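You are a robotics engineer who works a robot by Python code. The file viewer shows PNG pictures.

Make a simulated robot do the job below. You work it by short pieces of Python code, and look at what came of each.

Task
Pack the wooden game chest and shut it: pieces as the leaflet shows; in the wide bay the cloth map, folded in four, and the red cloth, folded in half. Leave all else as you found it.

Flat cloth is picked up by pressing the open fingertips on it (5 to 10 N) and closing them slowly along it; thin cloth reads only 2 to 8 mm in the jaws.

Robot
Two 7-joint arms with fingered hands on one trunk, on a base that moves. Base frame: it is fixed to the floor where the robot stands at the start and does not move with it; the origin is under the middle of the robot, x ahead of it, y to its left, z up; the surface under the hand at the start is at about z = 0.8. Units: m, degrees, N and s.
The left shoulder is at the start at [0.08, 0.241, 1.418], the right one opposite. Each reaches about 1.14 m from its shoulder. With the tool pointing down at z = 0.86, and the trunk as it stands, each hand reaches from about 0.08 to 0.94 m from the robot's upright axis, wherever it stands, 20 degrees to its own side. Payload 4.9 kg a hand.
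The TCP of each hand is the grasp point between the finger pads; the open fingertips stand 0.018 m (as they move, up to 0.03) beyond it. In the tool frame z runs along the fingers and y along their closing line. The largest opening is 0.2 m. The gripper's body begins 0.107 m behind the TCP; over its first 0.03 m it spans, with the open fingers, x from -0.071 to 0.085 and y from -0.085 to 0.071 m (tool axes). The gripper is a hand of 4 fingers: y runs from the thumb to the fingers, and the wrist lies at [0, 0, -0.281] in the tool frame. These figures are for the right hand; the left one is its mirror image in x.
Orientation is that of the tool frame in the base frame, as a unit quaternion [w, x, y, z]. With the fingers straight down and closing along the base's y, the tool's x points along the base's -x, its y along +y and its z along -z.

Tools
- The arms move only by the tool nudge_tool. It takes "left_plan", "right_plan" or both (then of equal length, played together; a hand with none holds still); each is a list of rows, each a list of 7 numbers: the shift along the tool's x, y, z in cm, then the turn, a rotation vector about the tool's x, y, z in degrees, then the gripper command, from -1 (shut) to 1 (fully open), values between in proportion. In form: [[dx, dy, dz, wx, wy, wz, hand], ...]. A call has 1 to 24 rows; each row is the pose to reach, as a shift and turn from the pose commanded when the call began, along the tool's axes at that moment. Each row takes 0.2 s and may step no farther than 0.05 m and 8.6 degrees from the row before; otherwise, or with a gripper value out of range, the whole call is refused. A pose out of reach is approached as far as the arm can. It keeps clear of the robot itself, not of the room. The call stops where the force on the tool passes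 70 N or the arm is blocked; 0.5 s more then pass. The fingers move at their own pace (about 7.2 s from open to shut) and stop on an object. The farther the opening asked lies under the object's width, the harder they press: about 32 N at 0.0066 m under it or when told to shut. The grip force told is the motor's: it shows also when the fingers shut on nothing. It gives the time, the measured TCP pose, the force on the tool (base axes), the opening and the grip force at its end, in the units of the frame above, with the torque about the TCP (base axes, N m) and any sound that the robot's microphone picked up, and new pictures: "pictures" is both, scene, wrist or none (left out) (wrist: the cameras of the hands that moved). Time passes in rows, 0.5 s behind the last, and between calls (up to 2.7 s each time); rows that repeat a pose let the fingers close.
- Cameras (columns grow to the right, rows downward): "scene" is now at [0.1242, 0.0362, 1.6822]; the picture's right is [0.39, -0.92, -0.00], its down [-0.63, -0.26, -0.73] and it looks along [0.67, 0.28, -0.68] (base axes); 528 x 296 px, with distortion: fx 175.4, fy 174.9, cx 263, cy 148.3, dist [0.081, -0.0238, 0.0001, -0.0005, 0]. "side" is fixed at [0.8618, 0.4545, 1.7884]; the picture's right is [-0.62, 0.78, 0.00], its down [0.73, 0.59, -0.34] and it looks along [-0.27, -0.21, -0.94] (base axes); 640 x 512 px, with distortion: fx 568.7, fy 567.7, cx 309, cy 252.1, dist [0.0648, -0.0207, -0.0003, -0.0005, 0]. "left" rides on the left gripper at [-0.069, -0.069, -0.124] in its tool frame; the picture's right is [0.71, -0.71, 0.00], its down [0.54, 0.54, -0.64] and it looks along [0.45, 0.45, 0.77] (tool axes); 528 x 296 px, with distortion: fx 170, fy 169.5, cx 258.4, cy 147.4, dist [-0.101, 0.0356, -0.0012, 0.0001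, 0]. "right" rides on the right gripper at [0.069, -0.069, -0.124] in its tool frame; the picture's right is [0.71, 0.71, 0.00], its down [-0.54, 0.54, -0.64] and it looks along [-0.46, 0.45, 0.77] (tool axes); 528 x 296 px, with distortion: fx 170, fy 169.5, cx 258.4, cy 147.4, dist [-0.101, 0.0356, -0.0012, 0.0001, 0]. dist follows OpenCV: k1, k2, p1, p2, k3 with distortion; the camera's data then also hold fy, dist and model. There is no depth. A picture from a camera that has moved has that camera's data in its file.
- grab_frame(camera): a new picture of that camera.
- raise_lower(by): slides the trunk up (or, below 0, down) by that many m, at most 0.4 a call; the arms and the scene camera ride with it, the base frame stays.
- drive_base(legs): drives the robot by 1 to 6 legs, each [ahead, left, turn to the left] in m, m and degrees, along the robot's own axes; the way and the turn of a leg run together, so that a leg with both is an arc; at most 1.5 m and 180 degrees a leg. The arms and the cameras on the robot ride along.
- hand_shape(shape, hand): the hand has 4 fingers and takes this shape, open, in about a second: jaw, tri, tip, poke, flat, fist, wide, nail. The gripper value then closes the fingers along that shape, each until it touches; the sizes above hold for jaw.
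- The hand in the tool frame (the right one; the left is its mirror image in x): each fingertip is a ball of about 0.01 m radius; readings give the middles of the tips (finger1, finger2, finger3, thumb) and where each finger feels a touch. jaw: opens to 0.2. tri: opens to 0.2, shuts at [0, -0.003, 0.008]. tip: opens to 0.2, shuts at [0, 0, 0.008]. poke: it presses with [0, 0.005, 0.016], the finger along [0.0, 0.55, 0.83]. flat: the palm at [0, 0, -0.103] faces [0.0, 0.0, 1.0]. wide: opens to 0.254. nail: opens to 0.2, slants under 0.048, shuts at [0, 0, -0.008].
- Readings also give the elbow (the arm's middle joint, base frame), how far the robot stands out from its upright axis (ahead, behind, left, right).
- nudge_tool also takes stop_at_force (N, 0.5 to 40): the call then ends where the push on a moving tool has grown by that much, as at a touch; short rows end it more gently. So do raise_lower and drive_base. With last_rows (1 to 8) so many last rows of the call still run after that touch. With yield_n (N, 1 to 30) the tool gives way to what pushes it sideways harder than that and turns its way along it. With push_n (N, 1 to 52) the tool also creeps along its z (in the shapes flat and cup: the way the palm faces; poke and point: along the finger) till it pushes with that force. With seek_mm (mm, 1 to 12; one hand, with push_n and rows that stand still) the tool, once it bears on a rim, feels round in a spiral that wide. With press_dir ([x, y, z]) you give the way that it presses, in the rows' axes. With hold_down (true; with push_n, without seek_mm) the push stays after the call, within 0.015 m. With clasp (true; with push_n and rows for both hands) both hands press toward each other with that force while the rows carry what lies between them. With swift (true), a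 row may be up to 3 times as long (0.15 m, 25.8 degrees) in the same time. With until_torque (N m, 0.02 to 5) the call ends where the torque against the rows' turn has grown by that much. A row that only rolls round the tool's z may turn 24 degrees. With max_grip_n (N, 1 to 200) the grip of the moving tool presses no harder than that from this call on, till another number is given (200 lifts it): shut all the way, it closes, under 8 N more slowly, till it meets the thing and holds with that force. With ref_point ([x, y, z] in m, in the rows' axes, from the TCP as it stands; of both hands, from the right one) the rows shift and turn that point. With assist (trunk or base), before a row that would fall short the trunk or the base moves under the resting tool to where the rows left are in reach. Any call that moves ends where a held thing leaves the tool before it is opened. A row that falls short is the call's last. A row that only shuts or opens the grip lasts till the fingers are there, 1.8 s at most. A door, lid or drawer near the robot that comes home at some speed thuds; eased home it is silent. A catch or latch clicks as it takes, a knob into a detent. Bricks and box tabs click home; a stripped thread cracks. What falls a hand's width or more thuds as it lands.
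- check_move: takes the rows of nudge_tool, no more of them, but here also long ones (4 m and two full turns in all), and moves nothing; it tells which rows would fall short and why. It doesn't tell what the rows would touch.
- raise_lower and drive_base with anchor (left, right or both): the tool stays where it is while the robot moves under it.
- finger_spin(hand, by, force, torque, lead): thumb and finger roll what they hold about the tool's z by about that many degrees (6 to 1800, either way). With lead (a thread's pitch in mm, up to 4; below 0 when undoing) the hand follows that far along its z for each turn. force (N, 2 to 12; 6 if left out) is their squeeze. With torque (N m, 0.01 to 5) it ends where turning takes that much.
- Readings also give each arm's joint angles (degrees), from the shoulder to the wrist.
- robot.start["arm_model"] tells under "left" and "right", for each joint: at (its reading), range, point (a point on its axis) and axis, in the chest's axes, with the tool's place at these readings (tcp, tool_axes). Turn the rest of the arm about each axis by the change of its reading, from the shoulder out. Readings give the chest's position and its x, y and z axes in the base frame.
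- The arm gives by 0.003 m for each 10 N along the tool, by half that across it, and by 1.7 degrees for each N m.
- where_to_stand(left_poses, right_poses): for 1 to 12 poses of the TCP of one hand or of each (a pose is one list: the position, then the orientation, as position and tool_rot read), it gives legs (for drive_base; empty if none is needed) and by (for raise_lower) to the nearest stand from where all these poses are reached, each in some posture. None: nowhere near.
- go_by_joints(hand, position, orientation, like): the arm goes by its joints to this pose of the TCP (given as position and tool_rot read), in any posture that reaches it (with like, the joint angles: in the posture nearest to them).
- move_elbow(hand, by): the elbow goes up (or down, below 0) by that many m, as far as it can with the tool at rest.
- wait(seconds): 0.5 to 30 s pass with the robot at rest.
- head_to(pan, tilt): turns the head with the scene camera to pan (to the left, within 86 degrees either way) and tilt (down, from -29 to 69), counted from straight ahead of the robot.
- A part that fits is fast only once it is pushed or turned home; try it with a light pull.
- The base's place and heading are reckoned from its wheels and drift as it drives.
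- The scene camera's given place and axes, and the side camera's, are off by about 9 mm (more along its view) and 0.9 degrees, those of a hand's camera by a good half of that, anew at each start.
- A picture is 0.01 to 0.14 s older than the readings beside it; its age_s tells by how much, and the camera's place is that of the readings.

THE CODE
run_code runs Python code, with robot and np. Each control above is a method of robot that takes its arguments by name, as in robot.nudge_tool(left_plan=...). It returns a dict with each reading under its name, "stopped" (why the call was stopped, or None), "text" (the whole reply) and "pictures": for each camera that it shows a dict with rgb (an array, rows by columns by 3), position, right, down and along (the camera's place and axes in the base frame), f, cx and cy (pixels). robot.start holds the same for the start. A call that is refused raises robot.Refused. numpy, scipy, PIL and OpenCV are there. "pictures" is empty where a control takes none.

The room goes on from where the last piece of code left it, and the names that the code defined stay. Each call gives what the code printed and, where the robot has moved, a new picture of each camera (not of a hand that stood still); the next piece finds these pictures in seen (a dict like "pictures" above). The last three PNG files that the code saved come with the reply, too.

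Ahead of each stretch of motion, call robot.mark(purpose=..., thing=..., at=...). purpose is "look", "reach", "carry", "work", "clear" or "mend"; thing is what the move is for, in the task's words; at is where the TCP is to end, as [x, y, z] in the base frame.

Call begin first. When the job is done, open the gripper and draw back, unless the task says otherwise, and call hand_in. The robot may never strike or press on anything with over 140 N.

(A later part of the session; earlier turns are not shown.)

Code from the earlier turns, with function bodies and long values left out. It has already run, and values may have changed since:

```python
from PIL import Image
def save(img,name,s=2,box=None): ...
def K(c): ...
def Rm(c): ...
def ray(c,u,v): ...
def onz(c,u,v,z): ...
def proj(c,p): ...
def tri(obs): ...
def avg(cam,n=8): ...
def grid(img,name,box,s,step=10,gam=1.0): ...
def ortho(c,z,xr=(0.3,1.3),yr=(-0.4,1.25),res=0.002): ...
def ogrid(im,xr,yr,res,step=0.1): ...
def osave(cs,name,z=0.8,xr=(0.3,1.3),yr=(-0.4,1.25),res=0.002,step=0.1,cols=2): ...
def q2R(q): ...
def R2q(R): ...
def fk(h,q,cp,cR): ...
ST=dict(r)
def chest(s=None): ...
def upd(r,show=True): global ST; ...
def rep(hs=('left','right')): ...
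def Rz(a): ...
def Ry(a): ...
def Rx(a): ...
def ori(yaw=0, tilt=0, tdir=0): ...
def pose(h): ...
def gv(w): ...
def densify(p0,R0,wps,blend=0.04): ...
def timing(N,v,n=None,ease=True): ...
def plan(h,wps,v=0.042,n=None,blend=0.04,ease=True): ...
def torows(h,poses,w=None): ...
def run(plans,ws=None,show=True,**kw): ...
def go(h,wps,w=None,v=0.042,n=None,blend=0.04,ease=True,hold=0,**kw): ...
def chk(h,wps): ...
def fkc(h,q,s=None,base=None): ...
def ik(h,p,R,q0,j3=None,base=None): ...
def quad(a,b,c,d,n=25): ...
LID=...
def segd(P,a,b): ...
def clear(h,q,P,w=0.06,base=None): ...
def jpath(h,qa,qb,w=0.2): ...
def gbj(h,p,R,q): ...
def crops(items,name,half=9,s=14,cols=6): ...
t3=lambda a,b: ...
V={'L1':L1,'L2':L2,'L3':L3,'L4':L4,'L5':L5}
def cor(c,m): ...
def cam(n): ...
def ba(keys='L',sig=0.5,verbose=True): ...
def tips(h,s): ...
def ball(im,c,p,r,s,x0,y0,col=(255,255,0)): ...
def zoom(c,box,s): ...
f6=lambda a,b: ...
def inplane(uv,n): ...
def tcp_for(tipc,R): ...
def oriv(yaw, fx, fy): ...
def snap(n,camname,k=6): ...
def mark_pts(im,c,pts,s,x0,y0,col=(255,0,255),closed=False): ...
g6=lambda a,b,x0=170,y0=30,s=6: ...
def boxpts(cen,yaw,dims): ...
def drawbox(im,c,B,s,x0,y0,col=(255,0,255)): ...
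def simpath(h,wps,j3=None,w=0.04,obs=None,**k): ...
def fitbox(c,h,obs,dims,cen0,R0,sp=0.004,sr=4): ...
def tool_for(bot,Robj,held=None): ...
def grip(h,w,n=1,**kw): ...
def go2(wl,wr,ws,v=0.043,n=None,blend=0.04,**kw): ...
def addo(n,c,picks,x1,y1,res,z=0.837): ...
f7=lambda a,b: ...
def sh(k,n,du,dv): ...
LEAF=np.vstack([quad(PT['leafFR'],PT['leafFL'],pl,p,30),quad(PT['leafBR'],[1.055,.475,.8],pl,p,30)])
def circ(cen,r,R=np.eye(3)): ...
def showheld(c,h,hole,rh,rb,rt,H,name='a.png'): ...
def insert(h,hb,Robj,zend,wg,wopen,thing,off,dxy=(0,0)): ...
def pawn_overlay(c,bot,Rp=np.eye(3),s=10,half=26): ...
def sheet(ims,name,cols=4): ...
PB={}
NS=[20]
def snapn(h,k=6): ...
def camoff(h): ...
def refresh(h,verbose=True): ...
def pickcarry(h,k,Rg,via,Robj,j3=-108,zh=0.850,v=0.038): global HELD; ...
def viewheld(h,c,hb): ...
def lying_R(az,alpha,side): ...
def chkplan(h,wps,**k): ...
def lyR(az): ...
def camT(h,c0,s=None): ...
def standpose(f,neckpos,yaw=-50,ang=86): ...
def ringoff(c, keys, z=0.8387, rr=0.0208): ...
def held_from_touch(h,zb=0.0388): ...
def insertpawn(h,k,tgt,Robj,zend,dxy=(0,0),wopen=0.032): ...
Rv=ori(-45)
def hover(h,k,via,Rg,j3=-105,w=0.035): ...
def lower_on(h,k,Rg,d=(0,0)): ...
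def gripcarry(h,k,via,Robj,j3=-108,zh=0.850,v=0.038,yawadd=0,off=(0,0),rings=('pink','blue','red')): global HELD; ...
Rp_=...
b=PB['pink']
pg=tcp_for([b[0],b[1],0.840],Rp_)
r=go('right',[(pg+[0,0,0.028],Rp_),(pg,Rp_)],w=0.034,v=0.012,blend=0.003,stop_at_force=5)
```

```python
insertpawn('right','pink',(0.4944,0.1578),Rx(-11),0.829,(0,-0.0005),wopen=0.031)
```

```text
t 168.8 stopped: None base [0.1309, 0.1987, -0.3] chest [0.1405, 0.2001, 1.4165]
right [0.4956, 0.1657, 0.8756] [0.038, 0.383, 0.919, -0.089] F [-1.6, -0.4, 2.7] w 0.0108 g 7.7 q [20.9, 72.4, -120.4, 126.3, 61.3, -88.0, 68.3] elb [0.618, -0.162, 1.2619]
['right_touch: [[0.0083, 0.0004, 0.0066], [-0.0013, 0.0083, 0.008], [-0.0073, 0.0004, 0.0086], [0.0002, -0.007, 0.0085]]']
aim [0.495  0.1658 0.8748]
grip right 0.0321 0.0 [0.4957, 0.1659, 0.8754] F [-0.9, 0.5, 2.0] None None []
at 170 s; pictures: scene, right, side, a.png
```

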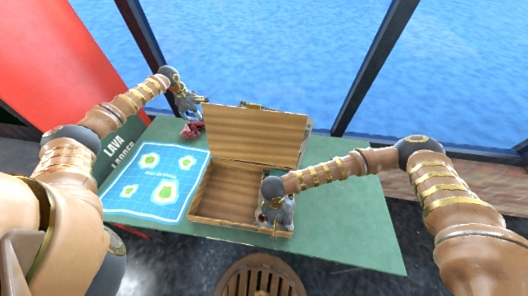

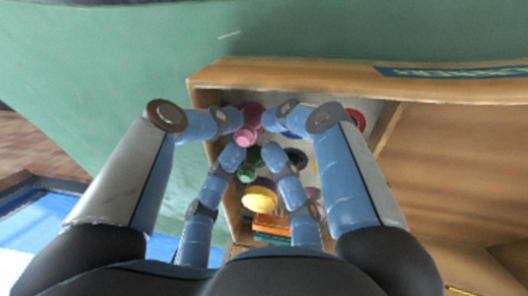

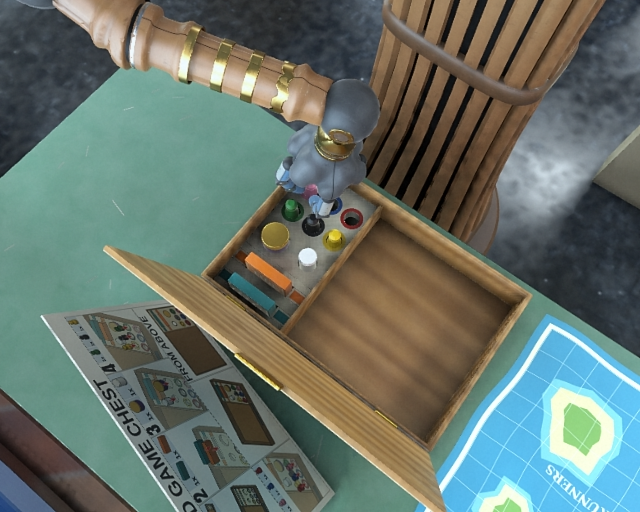

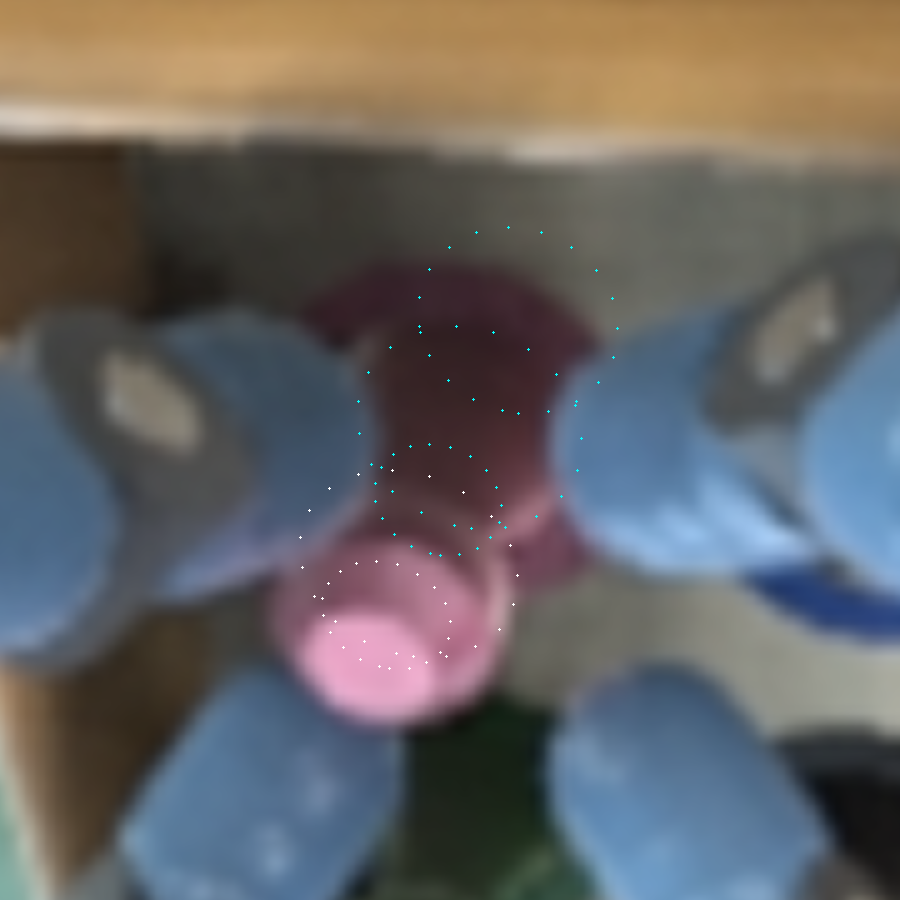

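```python
p,R=pose('right')
r=go('right',[(p+[0.0003,-0.002,0.004],R),(p+[0.0005,-0.004,0.024],R)],w=0.035,v=0.008,blend=0.002)
Rb=oriv(-45,14,-4); b=PB['blue']
chk('left',[(tcp_for([b[0],b[1],0.88],Rb),Rb),(tcp_for([b[0],b[1],0.84],Rb),Rb)])
wl=[(tcp_for([b[0]-0.01,b[1]+0.005,0.915],Rb),Rb),(tcp_for([b[0],b[1],0.88],Rb),Rb)]
simpath('left',wl+[(tcp_for([b[0],b[1],0.84],Rb),Rb)],-85)
robot.mark(purpose="reach",thing="blue pawn",at=[float(x) for x in tcp_for([b[0],b[1],0.84],Rb)])
r=go2(wl,[(p+[0.004,-0.01,0.07],R),([0.58,-0.07,1.0],ori(-45))],{'left':0.035,'right':0.035},blend=0.02)
c=snapn('left'); c=camT('left',V['L%d'%NS[0]]); Image.fromarray(pawn_overlay(c,b,s=12,half=32)).save('a.png')
cs=snap('S28','side',6); grid(cs['rgb'],'b.png',(190,160,390,350),5,10)
```

```text
t 171.4 stopped: None base [0.1309, 0.1988, -0.3] chest [0.1406, 0.2002, 1.4165]
right [0.4958, 0.1622, 0.899] [0.037, 0.383, 0.919, -0.088] F [0.5, 0.1, 1.7] w 0.0365 g 0.0 q [21.8, 73.8, -118.5, 128.8, 63.1, -89.6, 68.6] elb [0.62, -0.169, 1.273]
every row is in reach
left fingertips at the last pose, as now bent (base frame): [[1.05, 0.634, 0.847], [1.051, 0.676, 0.844], [1.01, 0.676, 0.834], [1.01, 0.634, 0.837]]
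6 rows; end q [ 40.  66. -85.  42.  73. -61.  47.] {('lid', 'fore'): (0.037, 3.0), ('leaf', 'cam'): (0.06, 2.7)}
t 173.5 stopped: None base [0.1309, 0.1988, -0.3] chest [0.1407, 0.1975, 1.4172]
left [1.0284, 0.6546, 0.8881] [0.124, 0.385, 0.915, 0.014] F [-0.9, -1.4, 1.8] w 0.0352 g 0.0 q [42.3, 67.3, -82.9, 48.6, 70.8, -65.8, 50.6] elb [0.55, 0.685, 1.249]
right [0.5813, -0.0716, 0.9993] [-0.001, 0.38, 0.925, 0.003] F [-0.4, -0.2, 1.1] w 0.0365 g 0.1 q [65.8, 92.4, -114.1, 137.9, 73.0, -71.8, 28.8] elb [0.43, -0.437, 1.419]
at 174 s; pictures: scene, right, left, side, a.png, b.png
```

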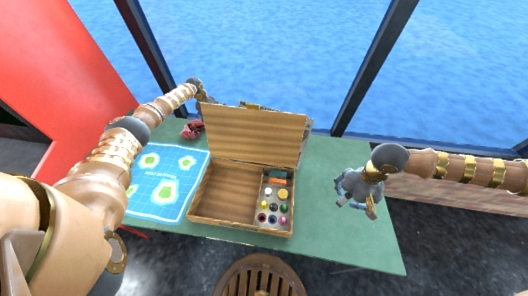

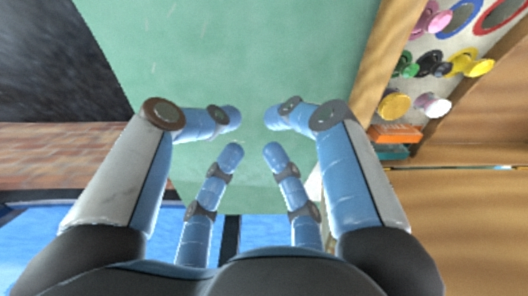

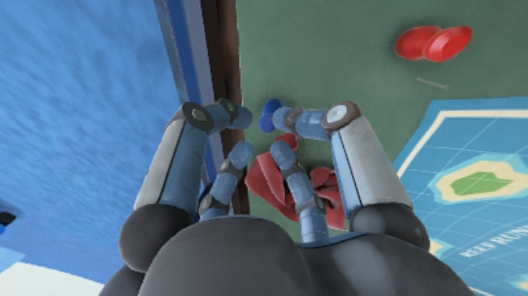

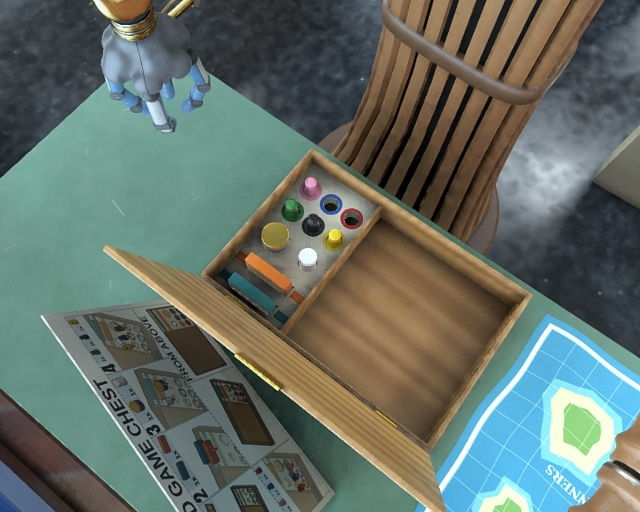

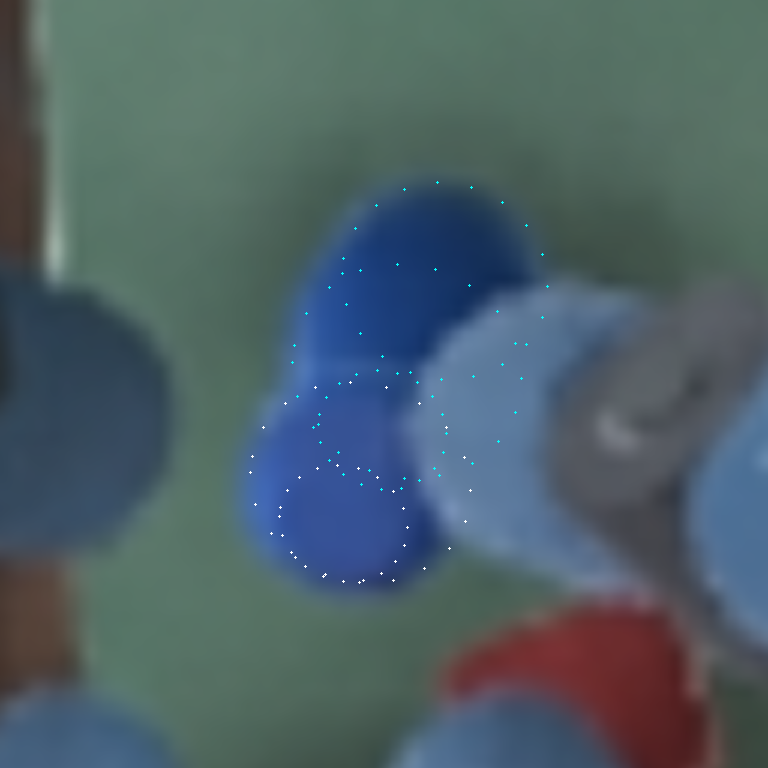

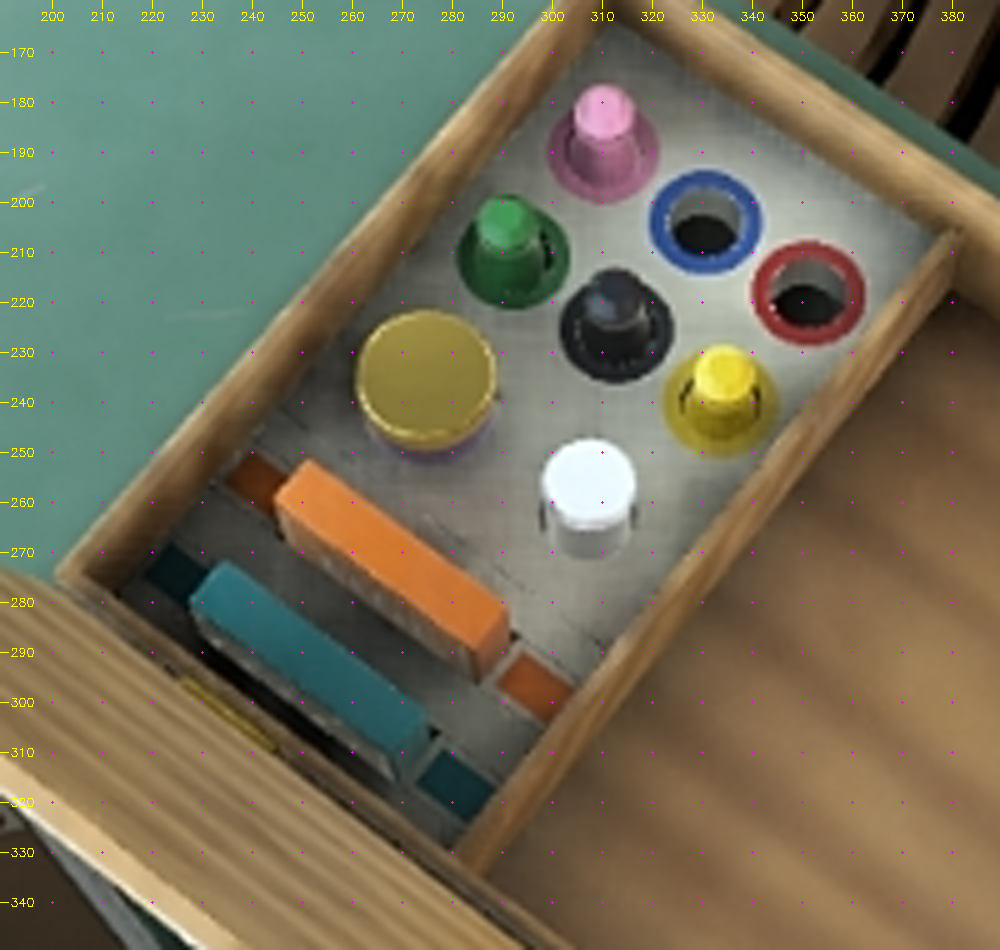

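```python
Rv=ori(-45)
via=lambda pG,RG,pH,RH:[(pG+[-0.005,0.003,0.06],RG),([0.94,0.735,0.96],RG),([0.75,0.775,0.965],oriv(-45,6,-3)),([0.64,0.62,0.96],RH),([0.53,0.27,0.95],RH),([pH[0],pH[1],0.94],RH)]
p,R=pose('left')
chkplan('left',via(p,R,np.array([0.493,0.205,0.896]),Rv)+[([0.493,0.205,0.875],Rv)])
b=PB['blue']; b[:2]+=(0.0005,0.0003); pg=tcp_for([b[0],b[1],0.840],Rb)
r=go('left',[(pg+[0,0,0.028],Rb),(pg,Rb)],w=0.035,v=0.013,blend=0.003,stop_at_force=6)
```

```text
24 every row is in reach
left fingertips at the last pose, as now bent (base frame): [[0.513, 0.186, 0.864], [0.513, 0.224, 0.864], [0.474, 0.224, 0.863], [0.474, 0.186, 0.863]]
t 175.6 stopped: None base [0.1309, 0.1988, -0.3] chest [0.1407, 0.1977, 1.4172]
left [1.0287, 0.6572, 0.8479] [0.128, 0.385, 0.914, 0.016] F [-0.4, -1.5, 0.6] w 0.0352 g 0.1 q [40.0, 64.8, -81.9, 43.0, 70.1, -62.3, 47.2] elb [0.554, 0.667, 1.232]
at 176 s; pictures: scene, left, side
```

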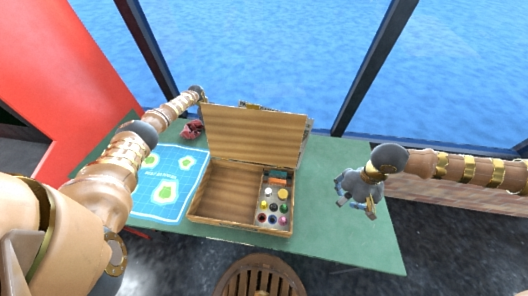

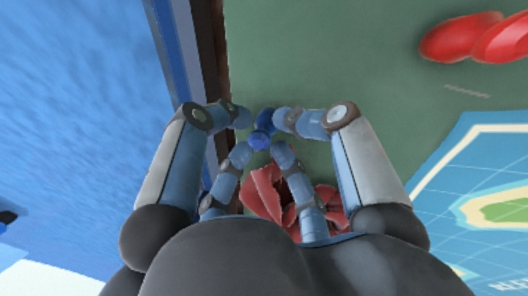

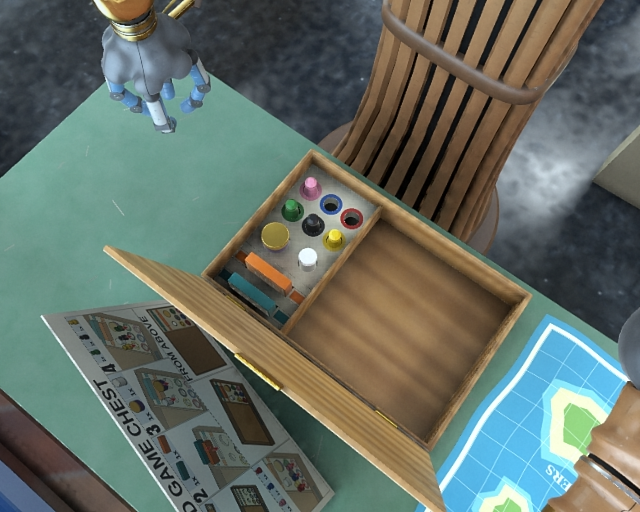

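```python
def go(h,wps,w=None,v=0.042,n=None,blend=0.04,ease=True,hold=0,**kw):
    ps=plan(h,wps,v,n,blend,ease)
    if 24<len(ps)+hold<=34 and not kw.get('stop_at_force') and v>=0.035:
        ps=plan(h,wps,v,24-hold,blend,ease); kw['swift']=True
    ps+= [ps[-1]]*hold
    return run({h:ps},{h:w},**kw)
c=gripcarry('left','blue',via,np.eye(3),yawadd=-45,j3=-100,zh=0.853,rings=('blue','red','pink'),v=0.042)
```

```text
grip left 0.013 8.1 [1.0286, 0.6571, 0.8479] F [-0.8, -1.3, 0.8] None [[-0.0075, 0.0, 0.0077], [-0.0001, 0.0075, 0.0063], [0.0082, -0.0002, 0.0087], [0.0001, -0.0083, 0.0081]] []
unreach [0.493 0.205 0.9  ] 0.07
27 rows; end q [  48.   34. -109.  132.   36. -115.  126.] {('lid', 'fore'): (0.045, 0.3), ('lid', 'cam'): (0.062, 2.4), ('leaf', 'cam'): (0.062, 0.3)}
t 183.3 stopped: None base [0.1309, 0.1988, -0.3] chest [0.1391, 0.196, 1.4166]
left [0.4947, 0.2021, 0.899] [-0.001, 0.38, 0.925, -0.002] F [0.7, -2.7, 1.1] w 0.0132 g 8.0 q [36.7, 53.7, -111.8, 131.2, 49.3, -99.3, 143.7] elb [0.521, 0.616, 1.14]
['left_touch: [[-0.0073, 0.0005, 0.0086], [-0.0004, 0.0067, 0.0067], [0.0073, 0.0002, 0.0087], [0.0, -0.0084, 0.0072]]']
{'blue': array([-0.5,  0.5, 44. ]), 'red': array([ 3. ,  3.5, 18.9]), 'pink': array([ 0.5,  0. , 28.4])}
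bottom [0.494  0.2016 0.8525] hole [0.4927 0.2048 0.8385]
at 183 s; pictures: scene, left, side, a.png
```

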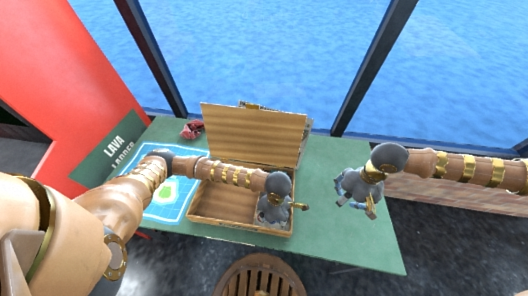

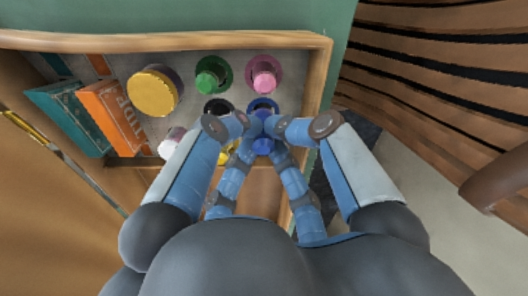

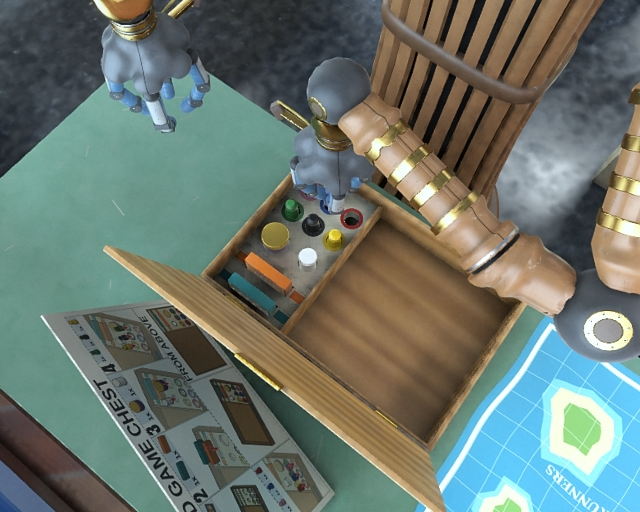

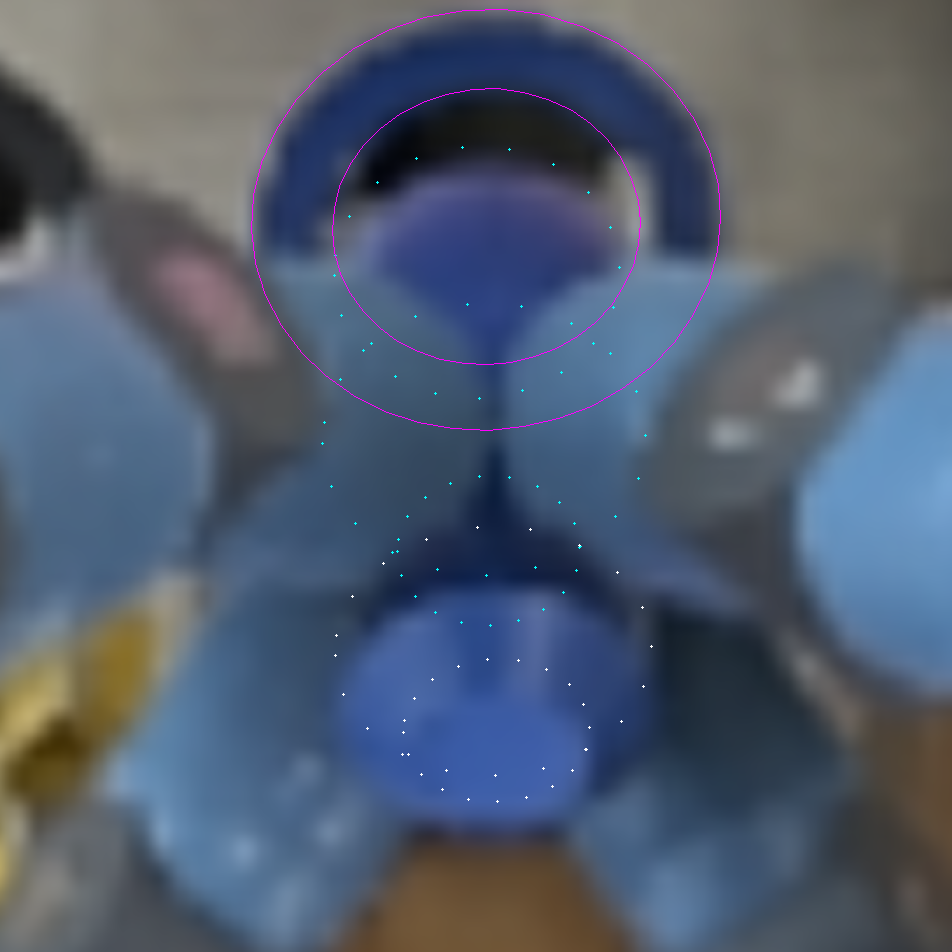

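```python
insertpawn('left','blue',(0.4933,0.2045),np.eye(3),0.8275,wopen=0.031)
b=PB['red']
for fx,fy in [(0,-15),(0,-20),(0,-25),(-5,-20),(-8,-18)]:
    Rr_=oriv(-45,fx,fy); q,e=ik('left',tcp_for([b[0],b[1],0.84],Rr_),Rr_,[45,60,-85,60,70,-75,50],-85)
    print(fx,fy,round(e,2),{k:float(v) for k,v in clear('left',q,LID,0.035).items()},min(clear('left',q,LEAF,0.035).values()))
```

```text
t 185.1 stopped: None base [0.1309, 0.1988, -0.3] chest [0.139, 0.196, 1.4158]
left [0.4942, 0.2049, 0.875] [0.002, 0.384, 0.923, 0.001] F [-0.6, -2.4, 0.8] w 0.0133 g 7.6 q [37.4, 53.7, -114.9, 129.6, 46.9, -96.6, 142.9] elb [0.517, 0.62, 1.137]
['left_touch: [[-0.0075, -0.0005, 0.0081], [-0.0006, 0.0069, 0.0066], [0.0083, 0.0001, 0.0088], [0.0007, -0.0081, 0.0063]]']
aim [0.4939 0.2048 0.874 ]
grip left 0.0302 0.1 [0.495, 0.2051, 0.8745] F [-0.5, -2.2, 0.7] None None []
0 -15 0.0 {'up': 0.279, 'fore': 0.023, 'wr': 0.049, 'body': 0.047, 'cam': 0.08, 'fing': 0.071} 0.031
0 -20 0.0 {'up': 0.281, 'fore': 0.044, 'wr': 0.063, 'body': 0.053, 'cam': 0.081, 'fing': 0.071} 0.032
0 -25 0.0 {'up': 0.281, 'fore': 0.063, 'wr': 0.073, 'body': 0.06, 'cam': 0.083, 'fing': 0.072} 0.033
-5 -20 0.0 {'up': 0.254, 'fore': 0.042, 'wr': 0.079, 'body': 0.066, 'cam': 0.098, 'fing': 0.081} 0.033
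-8 -18 0.0 {'up': 0.237, 'fore': 0.033, 'wr': 0.085, 'body': 0.072, 'cam': 0.109, 'fing': 0.087} 0.032
at 187 s; pictures: scene, left, side, a.png
```

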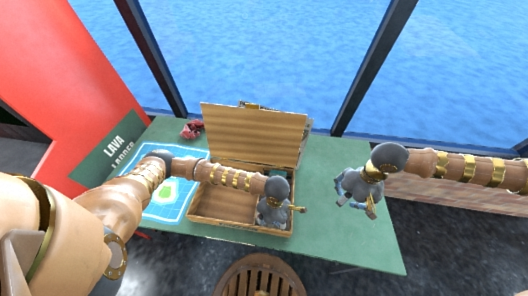

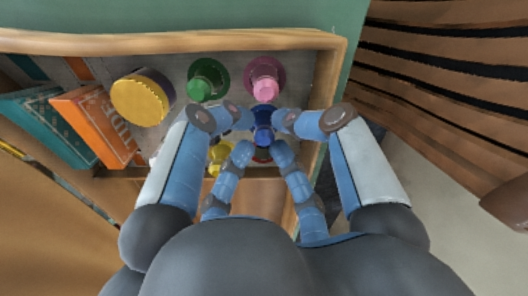

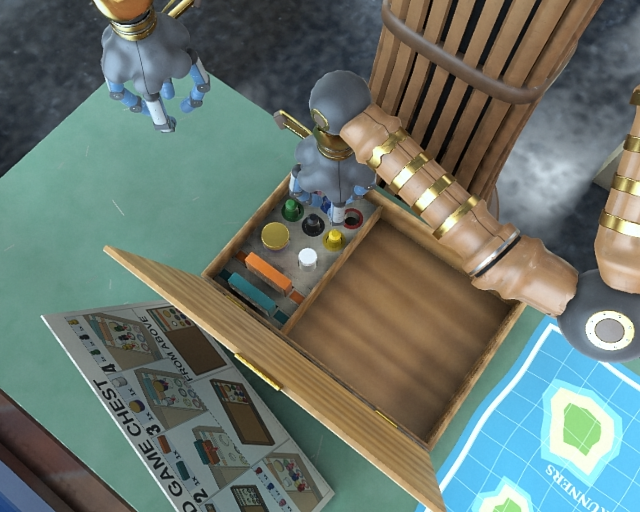

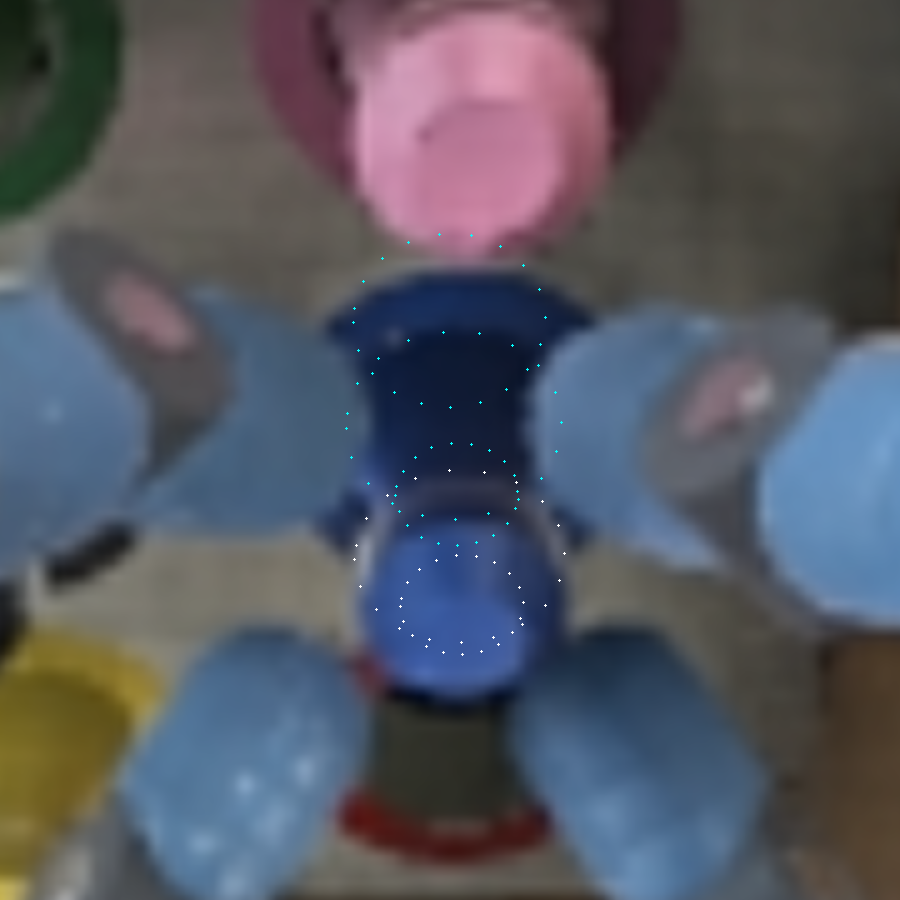

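```python
p,R=pose('left')
r=go('left',[(p+[0,0,0.024],R)],w=0.035,v=0.009)
Rr_=oriv(-45,-2,-20)
via0=[(p+[0.004,0.008,0.06],R),([0.64,0.62,0.945],R),([0.75,0.765,0.955],oriv(-45,0,-10)),([0.89,0.69,0.93],Rr_),([0.896,0.59,0.905],Rr_)]
c=hover('left','red',via0,Rr_,j3=-85)
cs=snap('S29','side',6); grid(cs['rgb'],'b.png',(190,160,390,350),5,10)
```

```text
t 187.9 stopped: None base [0.1309, 0.1988, -0.3] chest [0.1391, 0.196, 1.4158]
left [0.4942, 0.2051, 0.8988] [0.002, 0.384, 0.923, 0.001] F [1.3, -1.7, 0.5] w 0.0343 g 0.1 q [36.9, 54.0, -112.2, 131.7, 48.9, -99.3, 143.6] elb [0.521, 0.618, 1.141]
unreach [0.497 0.21  0.919] 0.14
unreach [0.508 0.238 0.935] 0.13
unreach [0.521 0.277 0.936] 0.14
unreach [0.535 0.316 0.937] 0.14
unreach [0.549 0.356 0.938] 0.14
unreach [0.562 0.395 0.939] 0.13
unreach [0.576 0.435 0.94 ] 0.11
unreach [0.589 0.473 0.941] 0.09
unreach [0.603 0.513 0.942] 0.07
24 rows; end q [ 52.  64. -85.  64.  85. -81.  55.] {('lid', 'fore'): (0.045, 6.0), ('lid', 'wr'): (0.062, 6.0), ('lid', 'body'): (0.05, 6.0), ('lid', 'cam'): (0.061, 3.5), ('lid', 'fing'): (0.063, 5.5), ('leaf', 'fing'): (0.035, 6.0)}
t 193.8 stopped: None base [0.1309, 0.1988, -0.3] chest [0.1402, 0.1978, 1.4166]
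left [0.8965, 0.5746, 0.8879] [0.049, 0.374, 0.911, -0.166] F [-0.4, -1.8, -1.0] w 0.0343 g 0.1 q [52.0, 70.2, -95.8, 65.0, 94.4, -73.8, 56.3] elb [0.507, 0.742, 1.261]
at 194 s; pictures: scene, left, side, a.png, b.png
```

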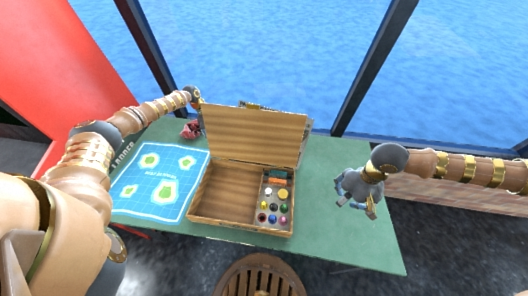

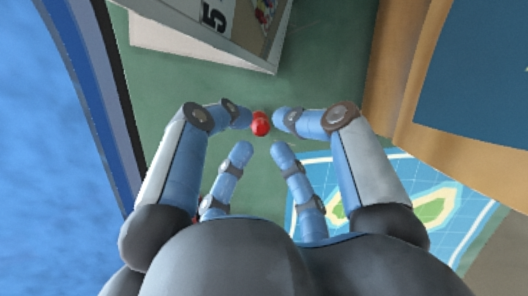

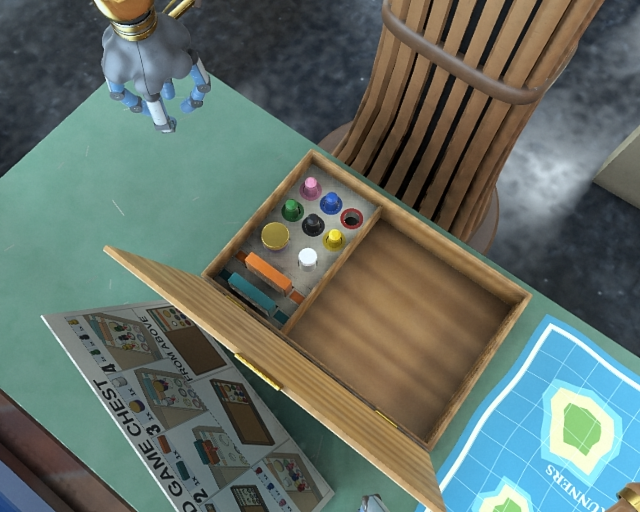

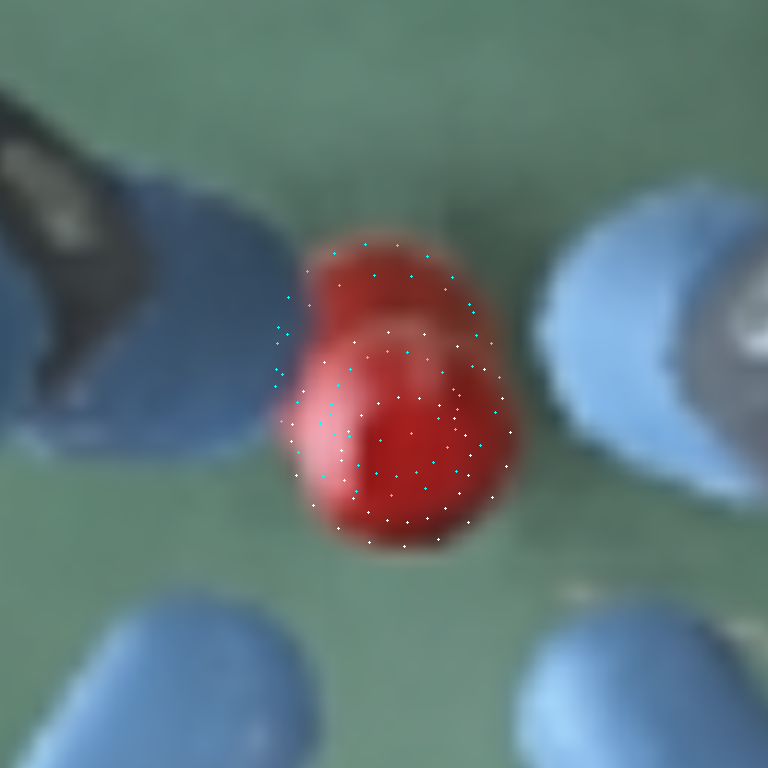

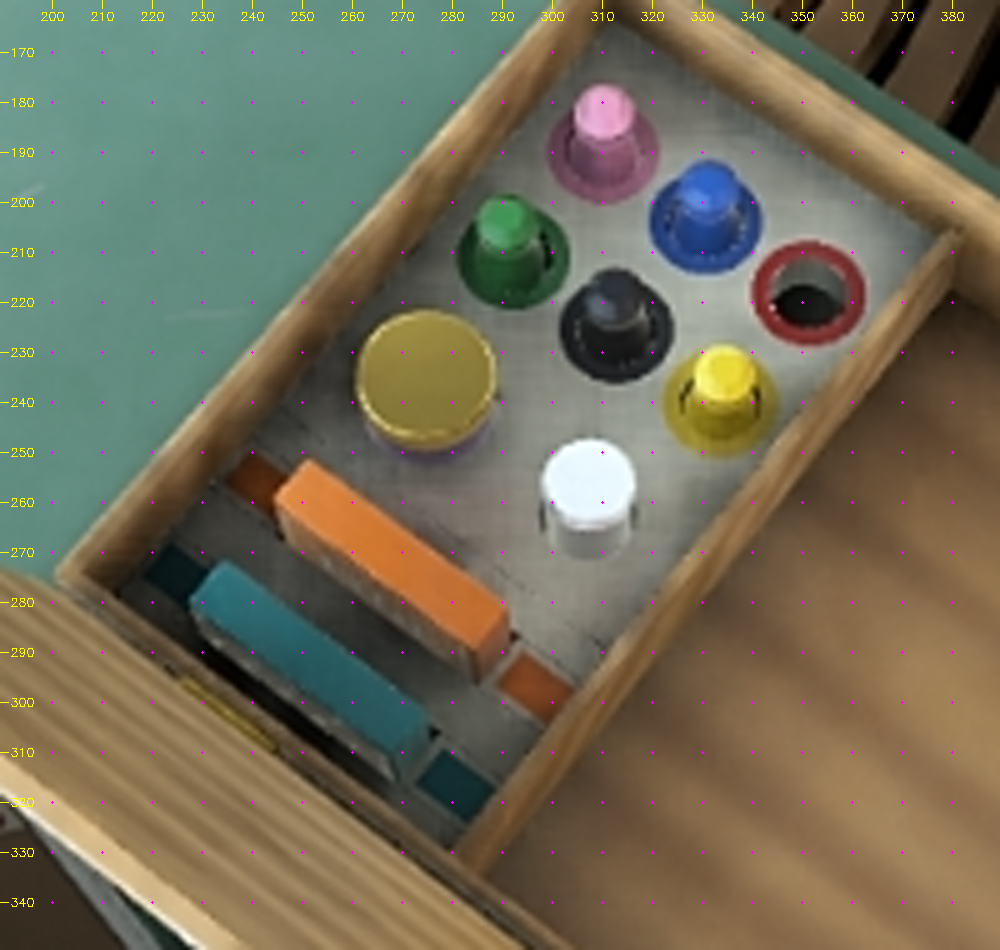

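```python
b=PB['red']; b[:2]+=(-0.0005,-0.0003); pg=tcp_for([b[0],b[1],0.8403],Rr_)
chk('left',[([0.75,0.775,0.965],Rv),([0.6,0.5,0.95],Rv),([0.492,0.246,0.94],Rx(8)@Rv),([0.492,0.246,0.875],Rx(8)@Rv)])
r=go('left',[(pg+[0,0,0.028],Rr_),(pg,Rr_)],w=0.035,v=0.013,blend=0.003,stop_at_force=6)
if not r['stopped']:
    via=lambda pG,RG,pH,RH:[(pG+[0,0.01,0.05],RG),([0.89,0.69,0.935],RG),([0.75,0.765,0.96],oriv(-45,0,-10)),([0.64,0.62,0.955],Rv),([0.53,0.31,0.95],RH),([pH[0],pH[1],0.94],RH)]
    c=gripcarry('left','red',via,Rx(8),yawadd=-45,j3=-105,zh=0.853,rings=('red','blue'),v=0.042)
```

```text
every row is in reach
left fingertips at the last pose, as now bent (base frame): [[0.512, 0.227, 0.864], [0.512, 0.265, 0.869], [0.473, 0.265, 0.869], [0.473, 0.227, 0.864]]
t 195.9 stopped: None base [0.1309, 0.1988, -0.3] chest [0.1403, 0.1978, 1.4166]
left [0.8964, 0.5734, 0.8478] [0.049, 0.374, 0.911, -0.166] F [0.0, -1.9, 2.1] w 0.0343 g 0.1 q [50.3, 67.1, -95.7, 60.7, 92.9, -72.3, 53.5] elb [0.51, 0.727, 1.239]
grip left 0.0121 7.4 [0.8963, 0.5736, 0.8478] F [-0.6, -1.8, 1.6] None [[-0.0065, -0.0002, 0.007], [0.0002, 0.0066, 0.0091], [0.0075, -0.0001, 0.0082], [-0.0004, -0.0082, 0.0081]] []
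25 rows; end q [  43.   45. -110.  132.   44. -115.  136.] {('lid', 'fore'): (0.051, 0.4), ('lid', 'wr'): (0.067, 0.4), ('lid', 'body'): (0.055, 0.4), ('lid', 'cam'): (0.061, 2.4), ('lid', 'fing'): (0.063, 1.1), ('leaf', 'cam'): (0.069, 0.4), ('leaf', 'fing'): (0.039, 0.4)}
t 203.6 stopped: None base [0.1309, 0.1988, -0.3] chest [0.1393, 0.196, 1.4174]
left [0.4934, 0.2449, 0.8988] [-0.025, 0.383, 0.921, 0.062] F [0.2, -1.3, 1.2] w 0.012 g 8.0 q [33.3, 61.8, -115.3, 131.5, 54.5, -99.3, 149.3] elb [0.559, 0.617, 1.191]
['left_touch: [[-0.0069, -0.0003, 0.0072], [0.0017, 0.0069, 0.008], [0.0079, 0.0001, 0.0071], [0.0001, -0.0084, 0.0082]]']
{'red': array([-0.5,  1. , 40.3]), 'blue': array([-0.5,  1. , 75.6])}
bottom [0.4926 0.2509 0.8525] hole [0.492  0.2519 0.8388]
at 204 s; pictures: scene, left, side, a.png
```

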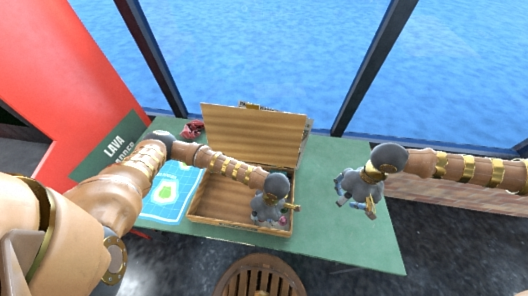

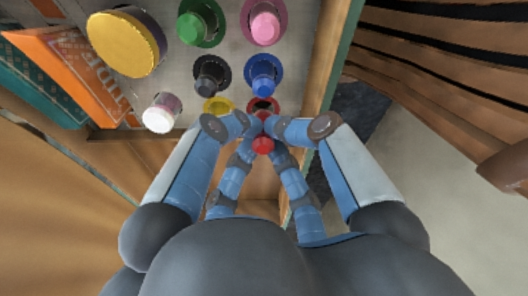

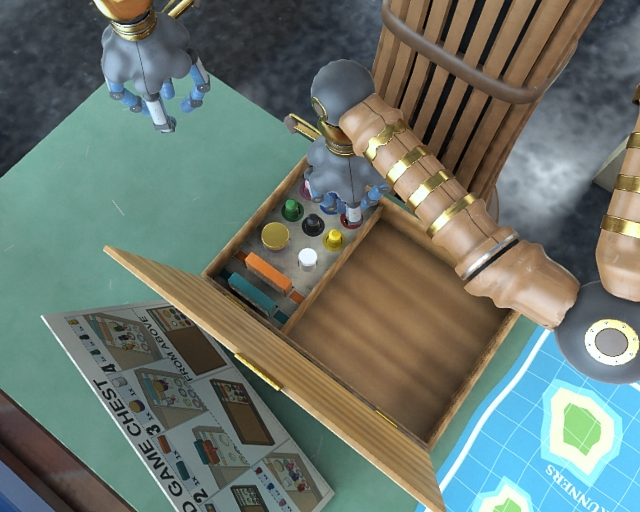

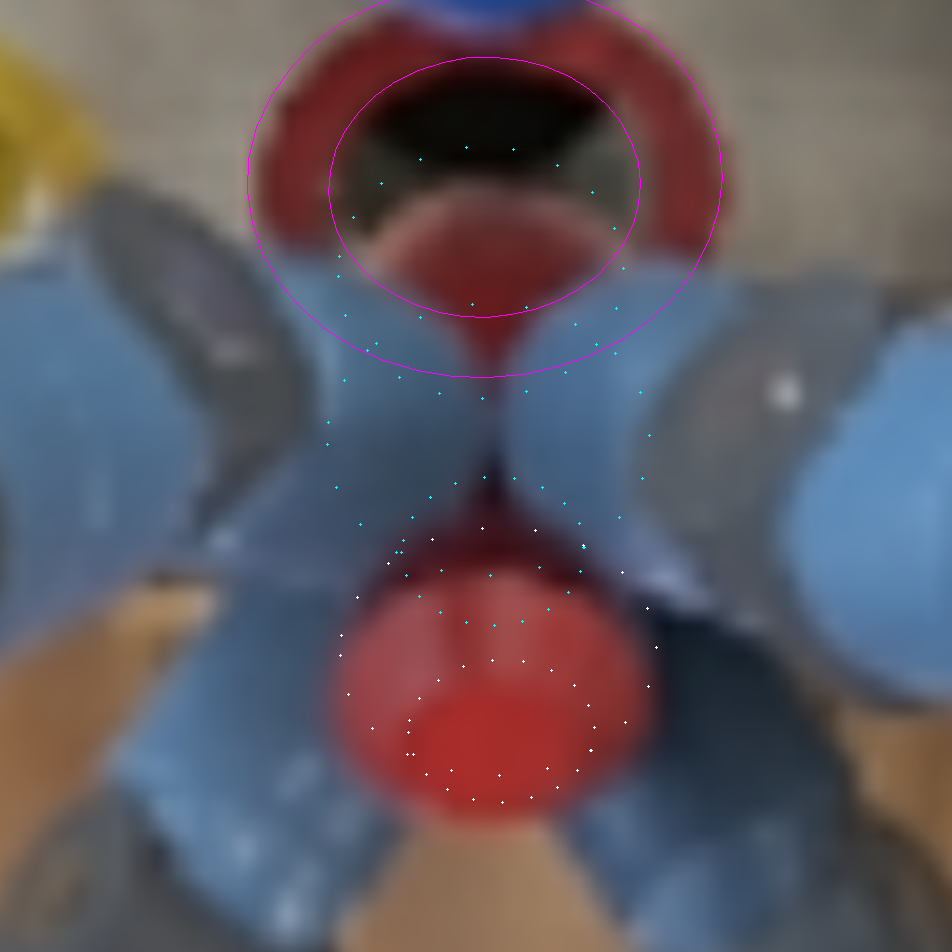

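```python
insertpawn('left','red',(0.4921,0.2510),Rx(8),0.8282,(0,0.0005),wopen=0.031)
```

```text
t 205.2 stopped: None base [0.1309, 0.1988, -0.3] chest [0.1392, 0.196, 1.4174]
left [0.4925, 0.2446, 0.8749] [-0.026, 0.379, 0.923, 0.062] F [1.5, -1.7, 1.7] w 0.012 g 7.8 q [33.7, 60.5, -117.6, 129.3, 52.1, -97.6, 148.7] elb [0.552, 0.617, 1.18]
['left_touch: [[-0.0071, 0.0005, 0.0065], [0.0006, 0.0069, 0.0084], [0.0081, 0.0, 0.0078], [0.0003, -0.0081, 0.0078]]']
aim [0.493  0.2452 0.8744]
grip left 0.0297 0.1 [0.4932, 0.2458, 0.8745] F [0.3, -1.7, 1.6] None None []
at 207 s; pictures: scene, left, side, a.png
```

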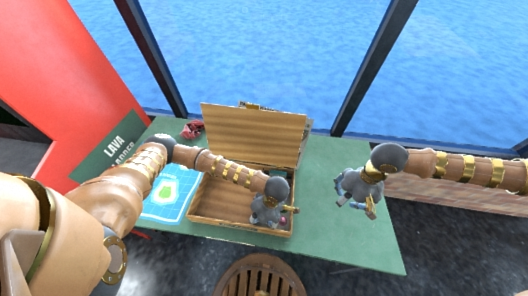

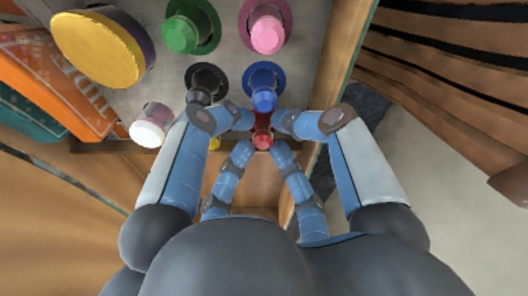

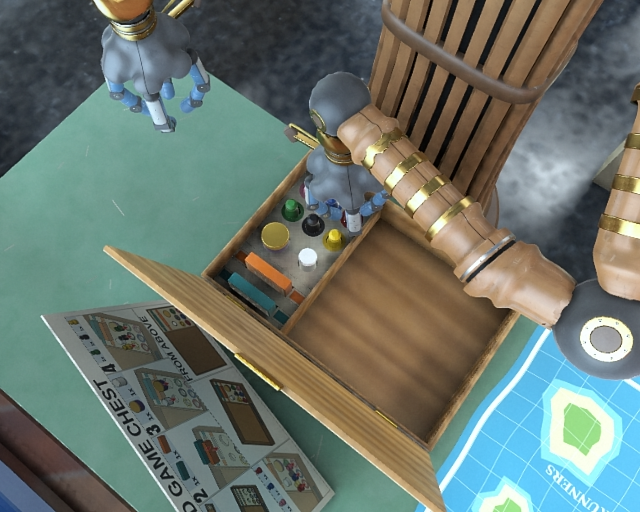

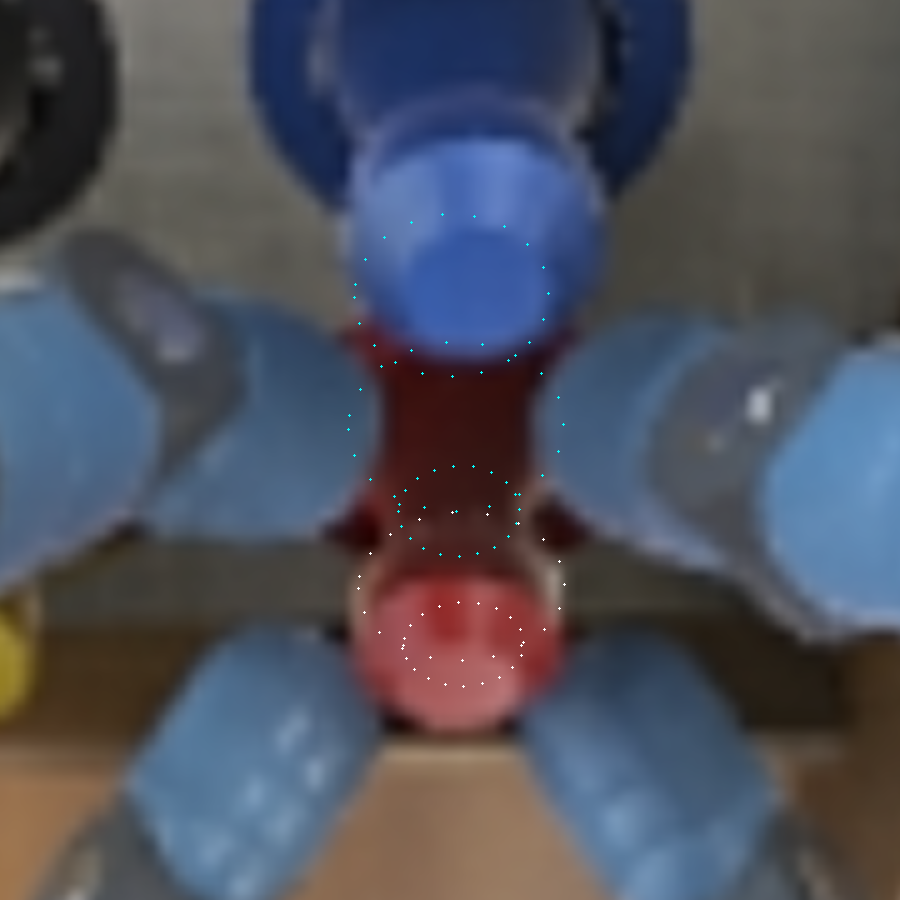

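```python
p,R=pose('left')
r=go('left',[(p+[0,0.002,0.004],R),(p+[0,0.004,0.024],R)],w=0.035,v=0.008,blend=0.002)
robot.mark(purpose="reach",thing="cloth map",at=[0.62,0.62,1.0])
r=go('left',[(p+[0.004,0.012,0.06],R),([0.62,0.60,1.0],ori(-45))],w=0.06,v=0.043,blend=0.03)
snap('L40','left',6); snap('S40','side',8)
r=upd(robot.head_to(pan=55,tilt=45),False); snap('C40','scene',8)
save(V['C40']['rgb'],'a.png',3); save(V['L40']['rgb'],'b.png',3); grid(V['S40']['rgb'],'c.png',(190,160,390,350),5,10)
```

```text
t 208.0 stopped: None base [0.1309, 0.1988, -0.3] chest [0.1393, 0.196, 1.4166]
left [0.4934, 0.2494, 0.899] [-0.029, 0.379, 0.922, 0.067] F [-0.4, -1.9, 0.6] w 0.035 g 0.1 q [33.6, 61.9, -115.3, 131.6, 55.0, -99.7, 149.6] elb [0.558, 0.619, 1.191]
t 211.4 stopped: None base [0.1309, 0.1988, -0.3] chest [0.1386, 0.1982, 1.4164]
left [0.619, 0.6004, 0.9986] [0.001, 0.381, 0.925, -0.001] F [1.3, -1.4, 1.2] w 0.0593 g 0.2 q [82.4, 85.7, -107.7, 128.1, 75.4, -78.6, 93.2] elb [0.315, 0.874, 1.371]
at 213 s; pictures: scene, left, side, a.png, b.png, c.png
```

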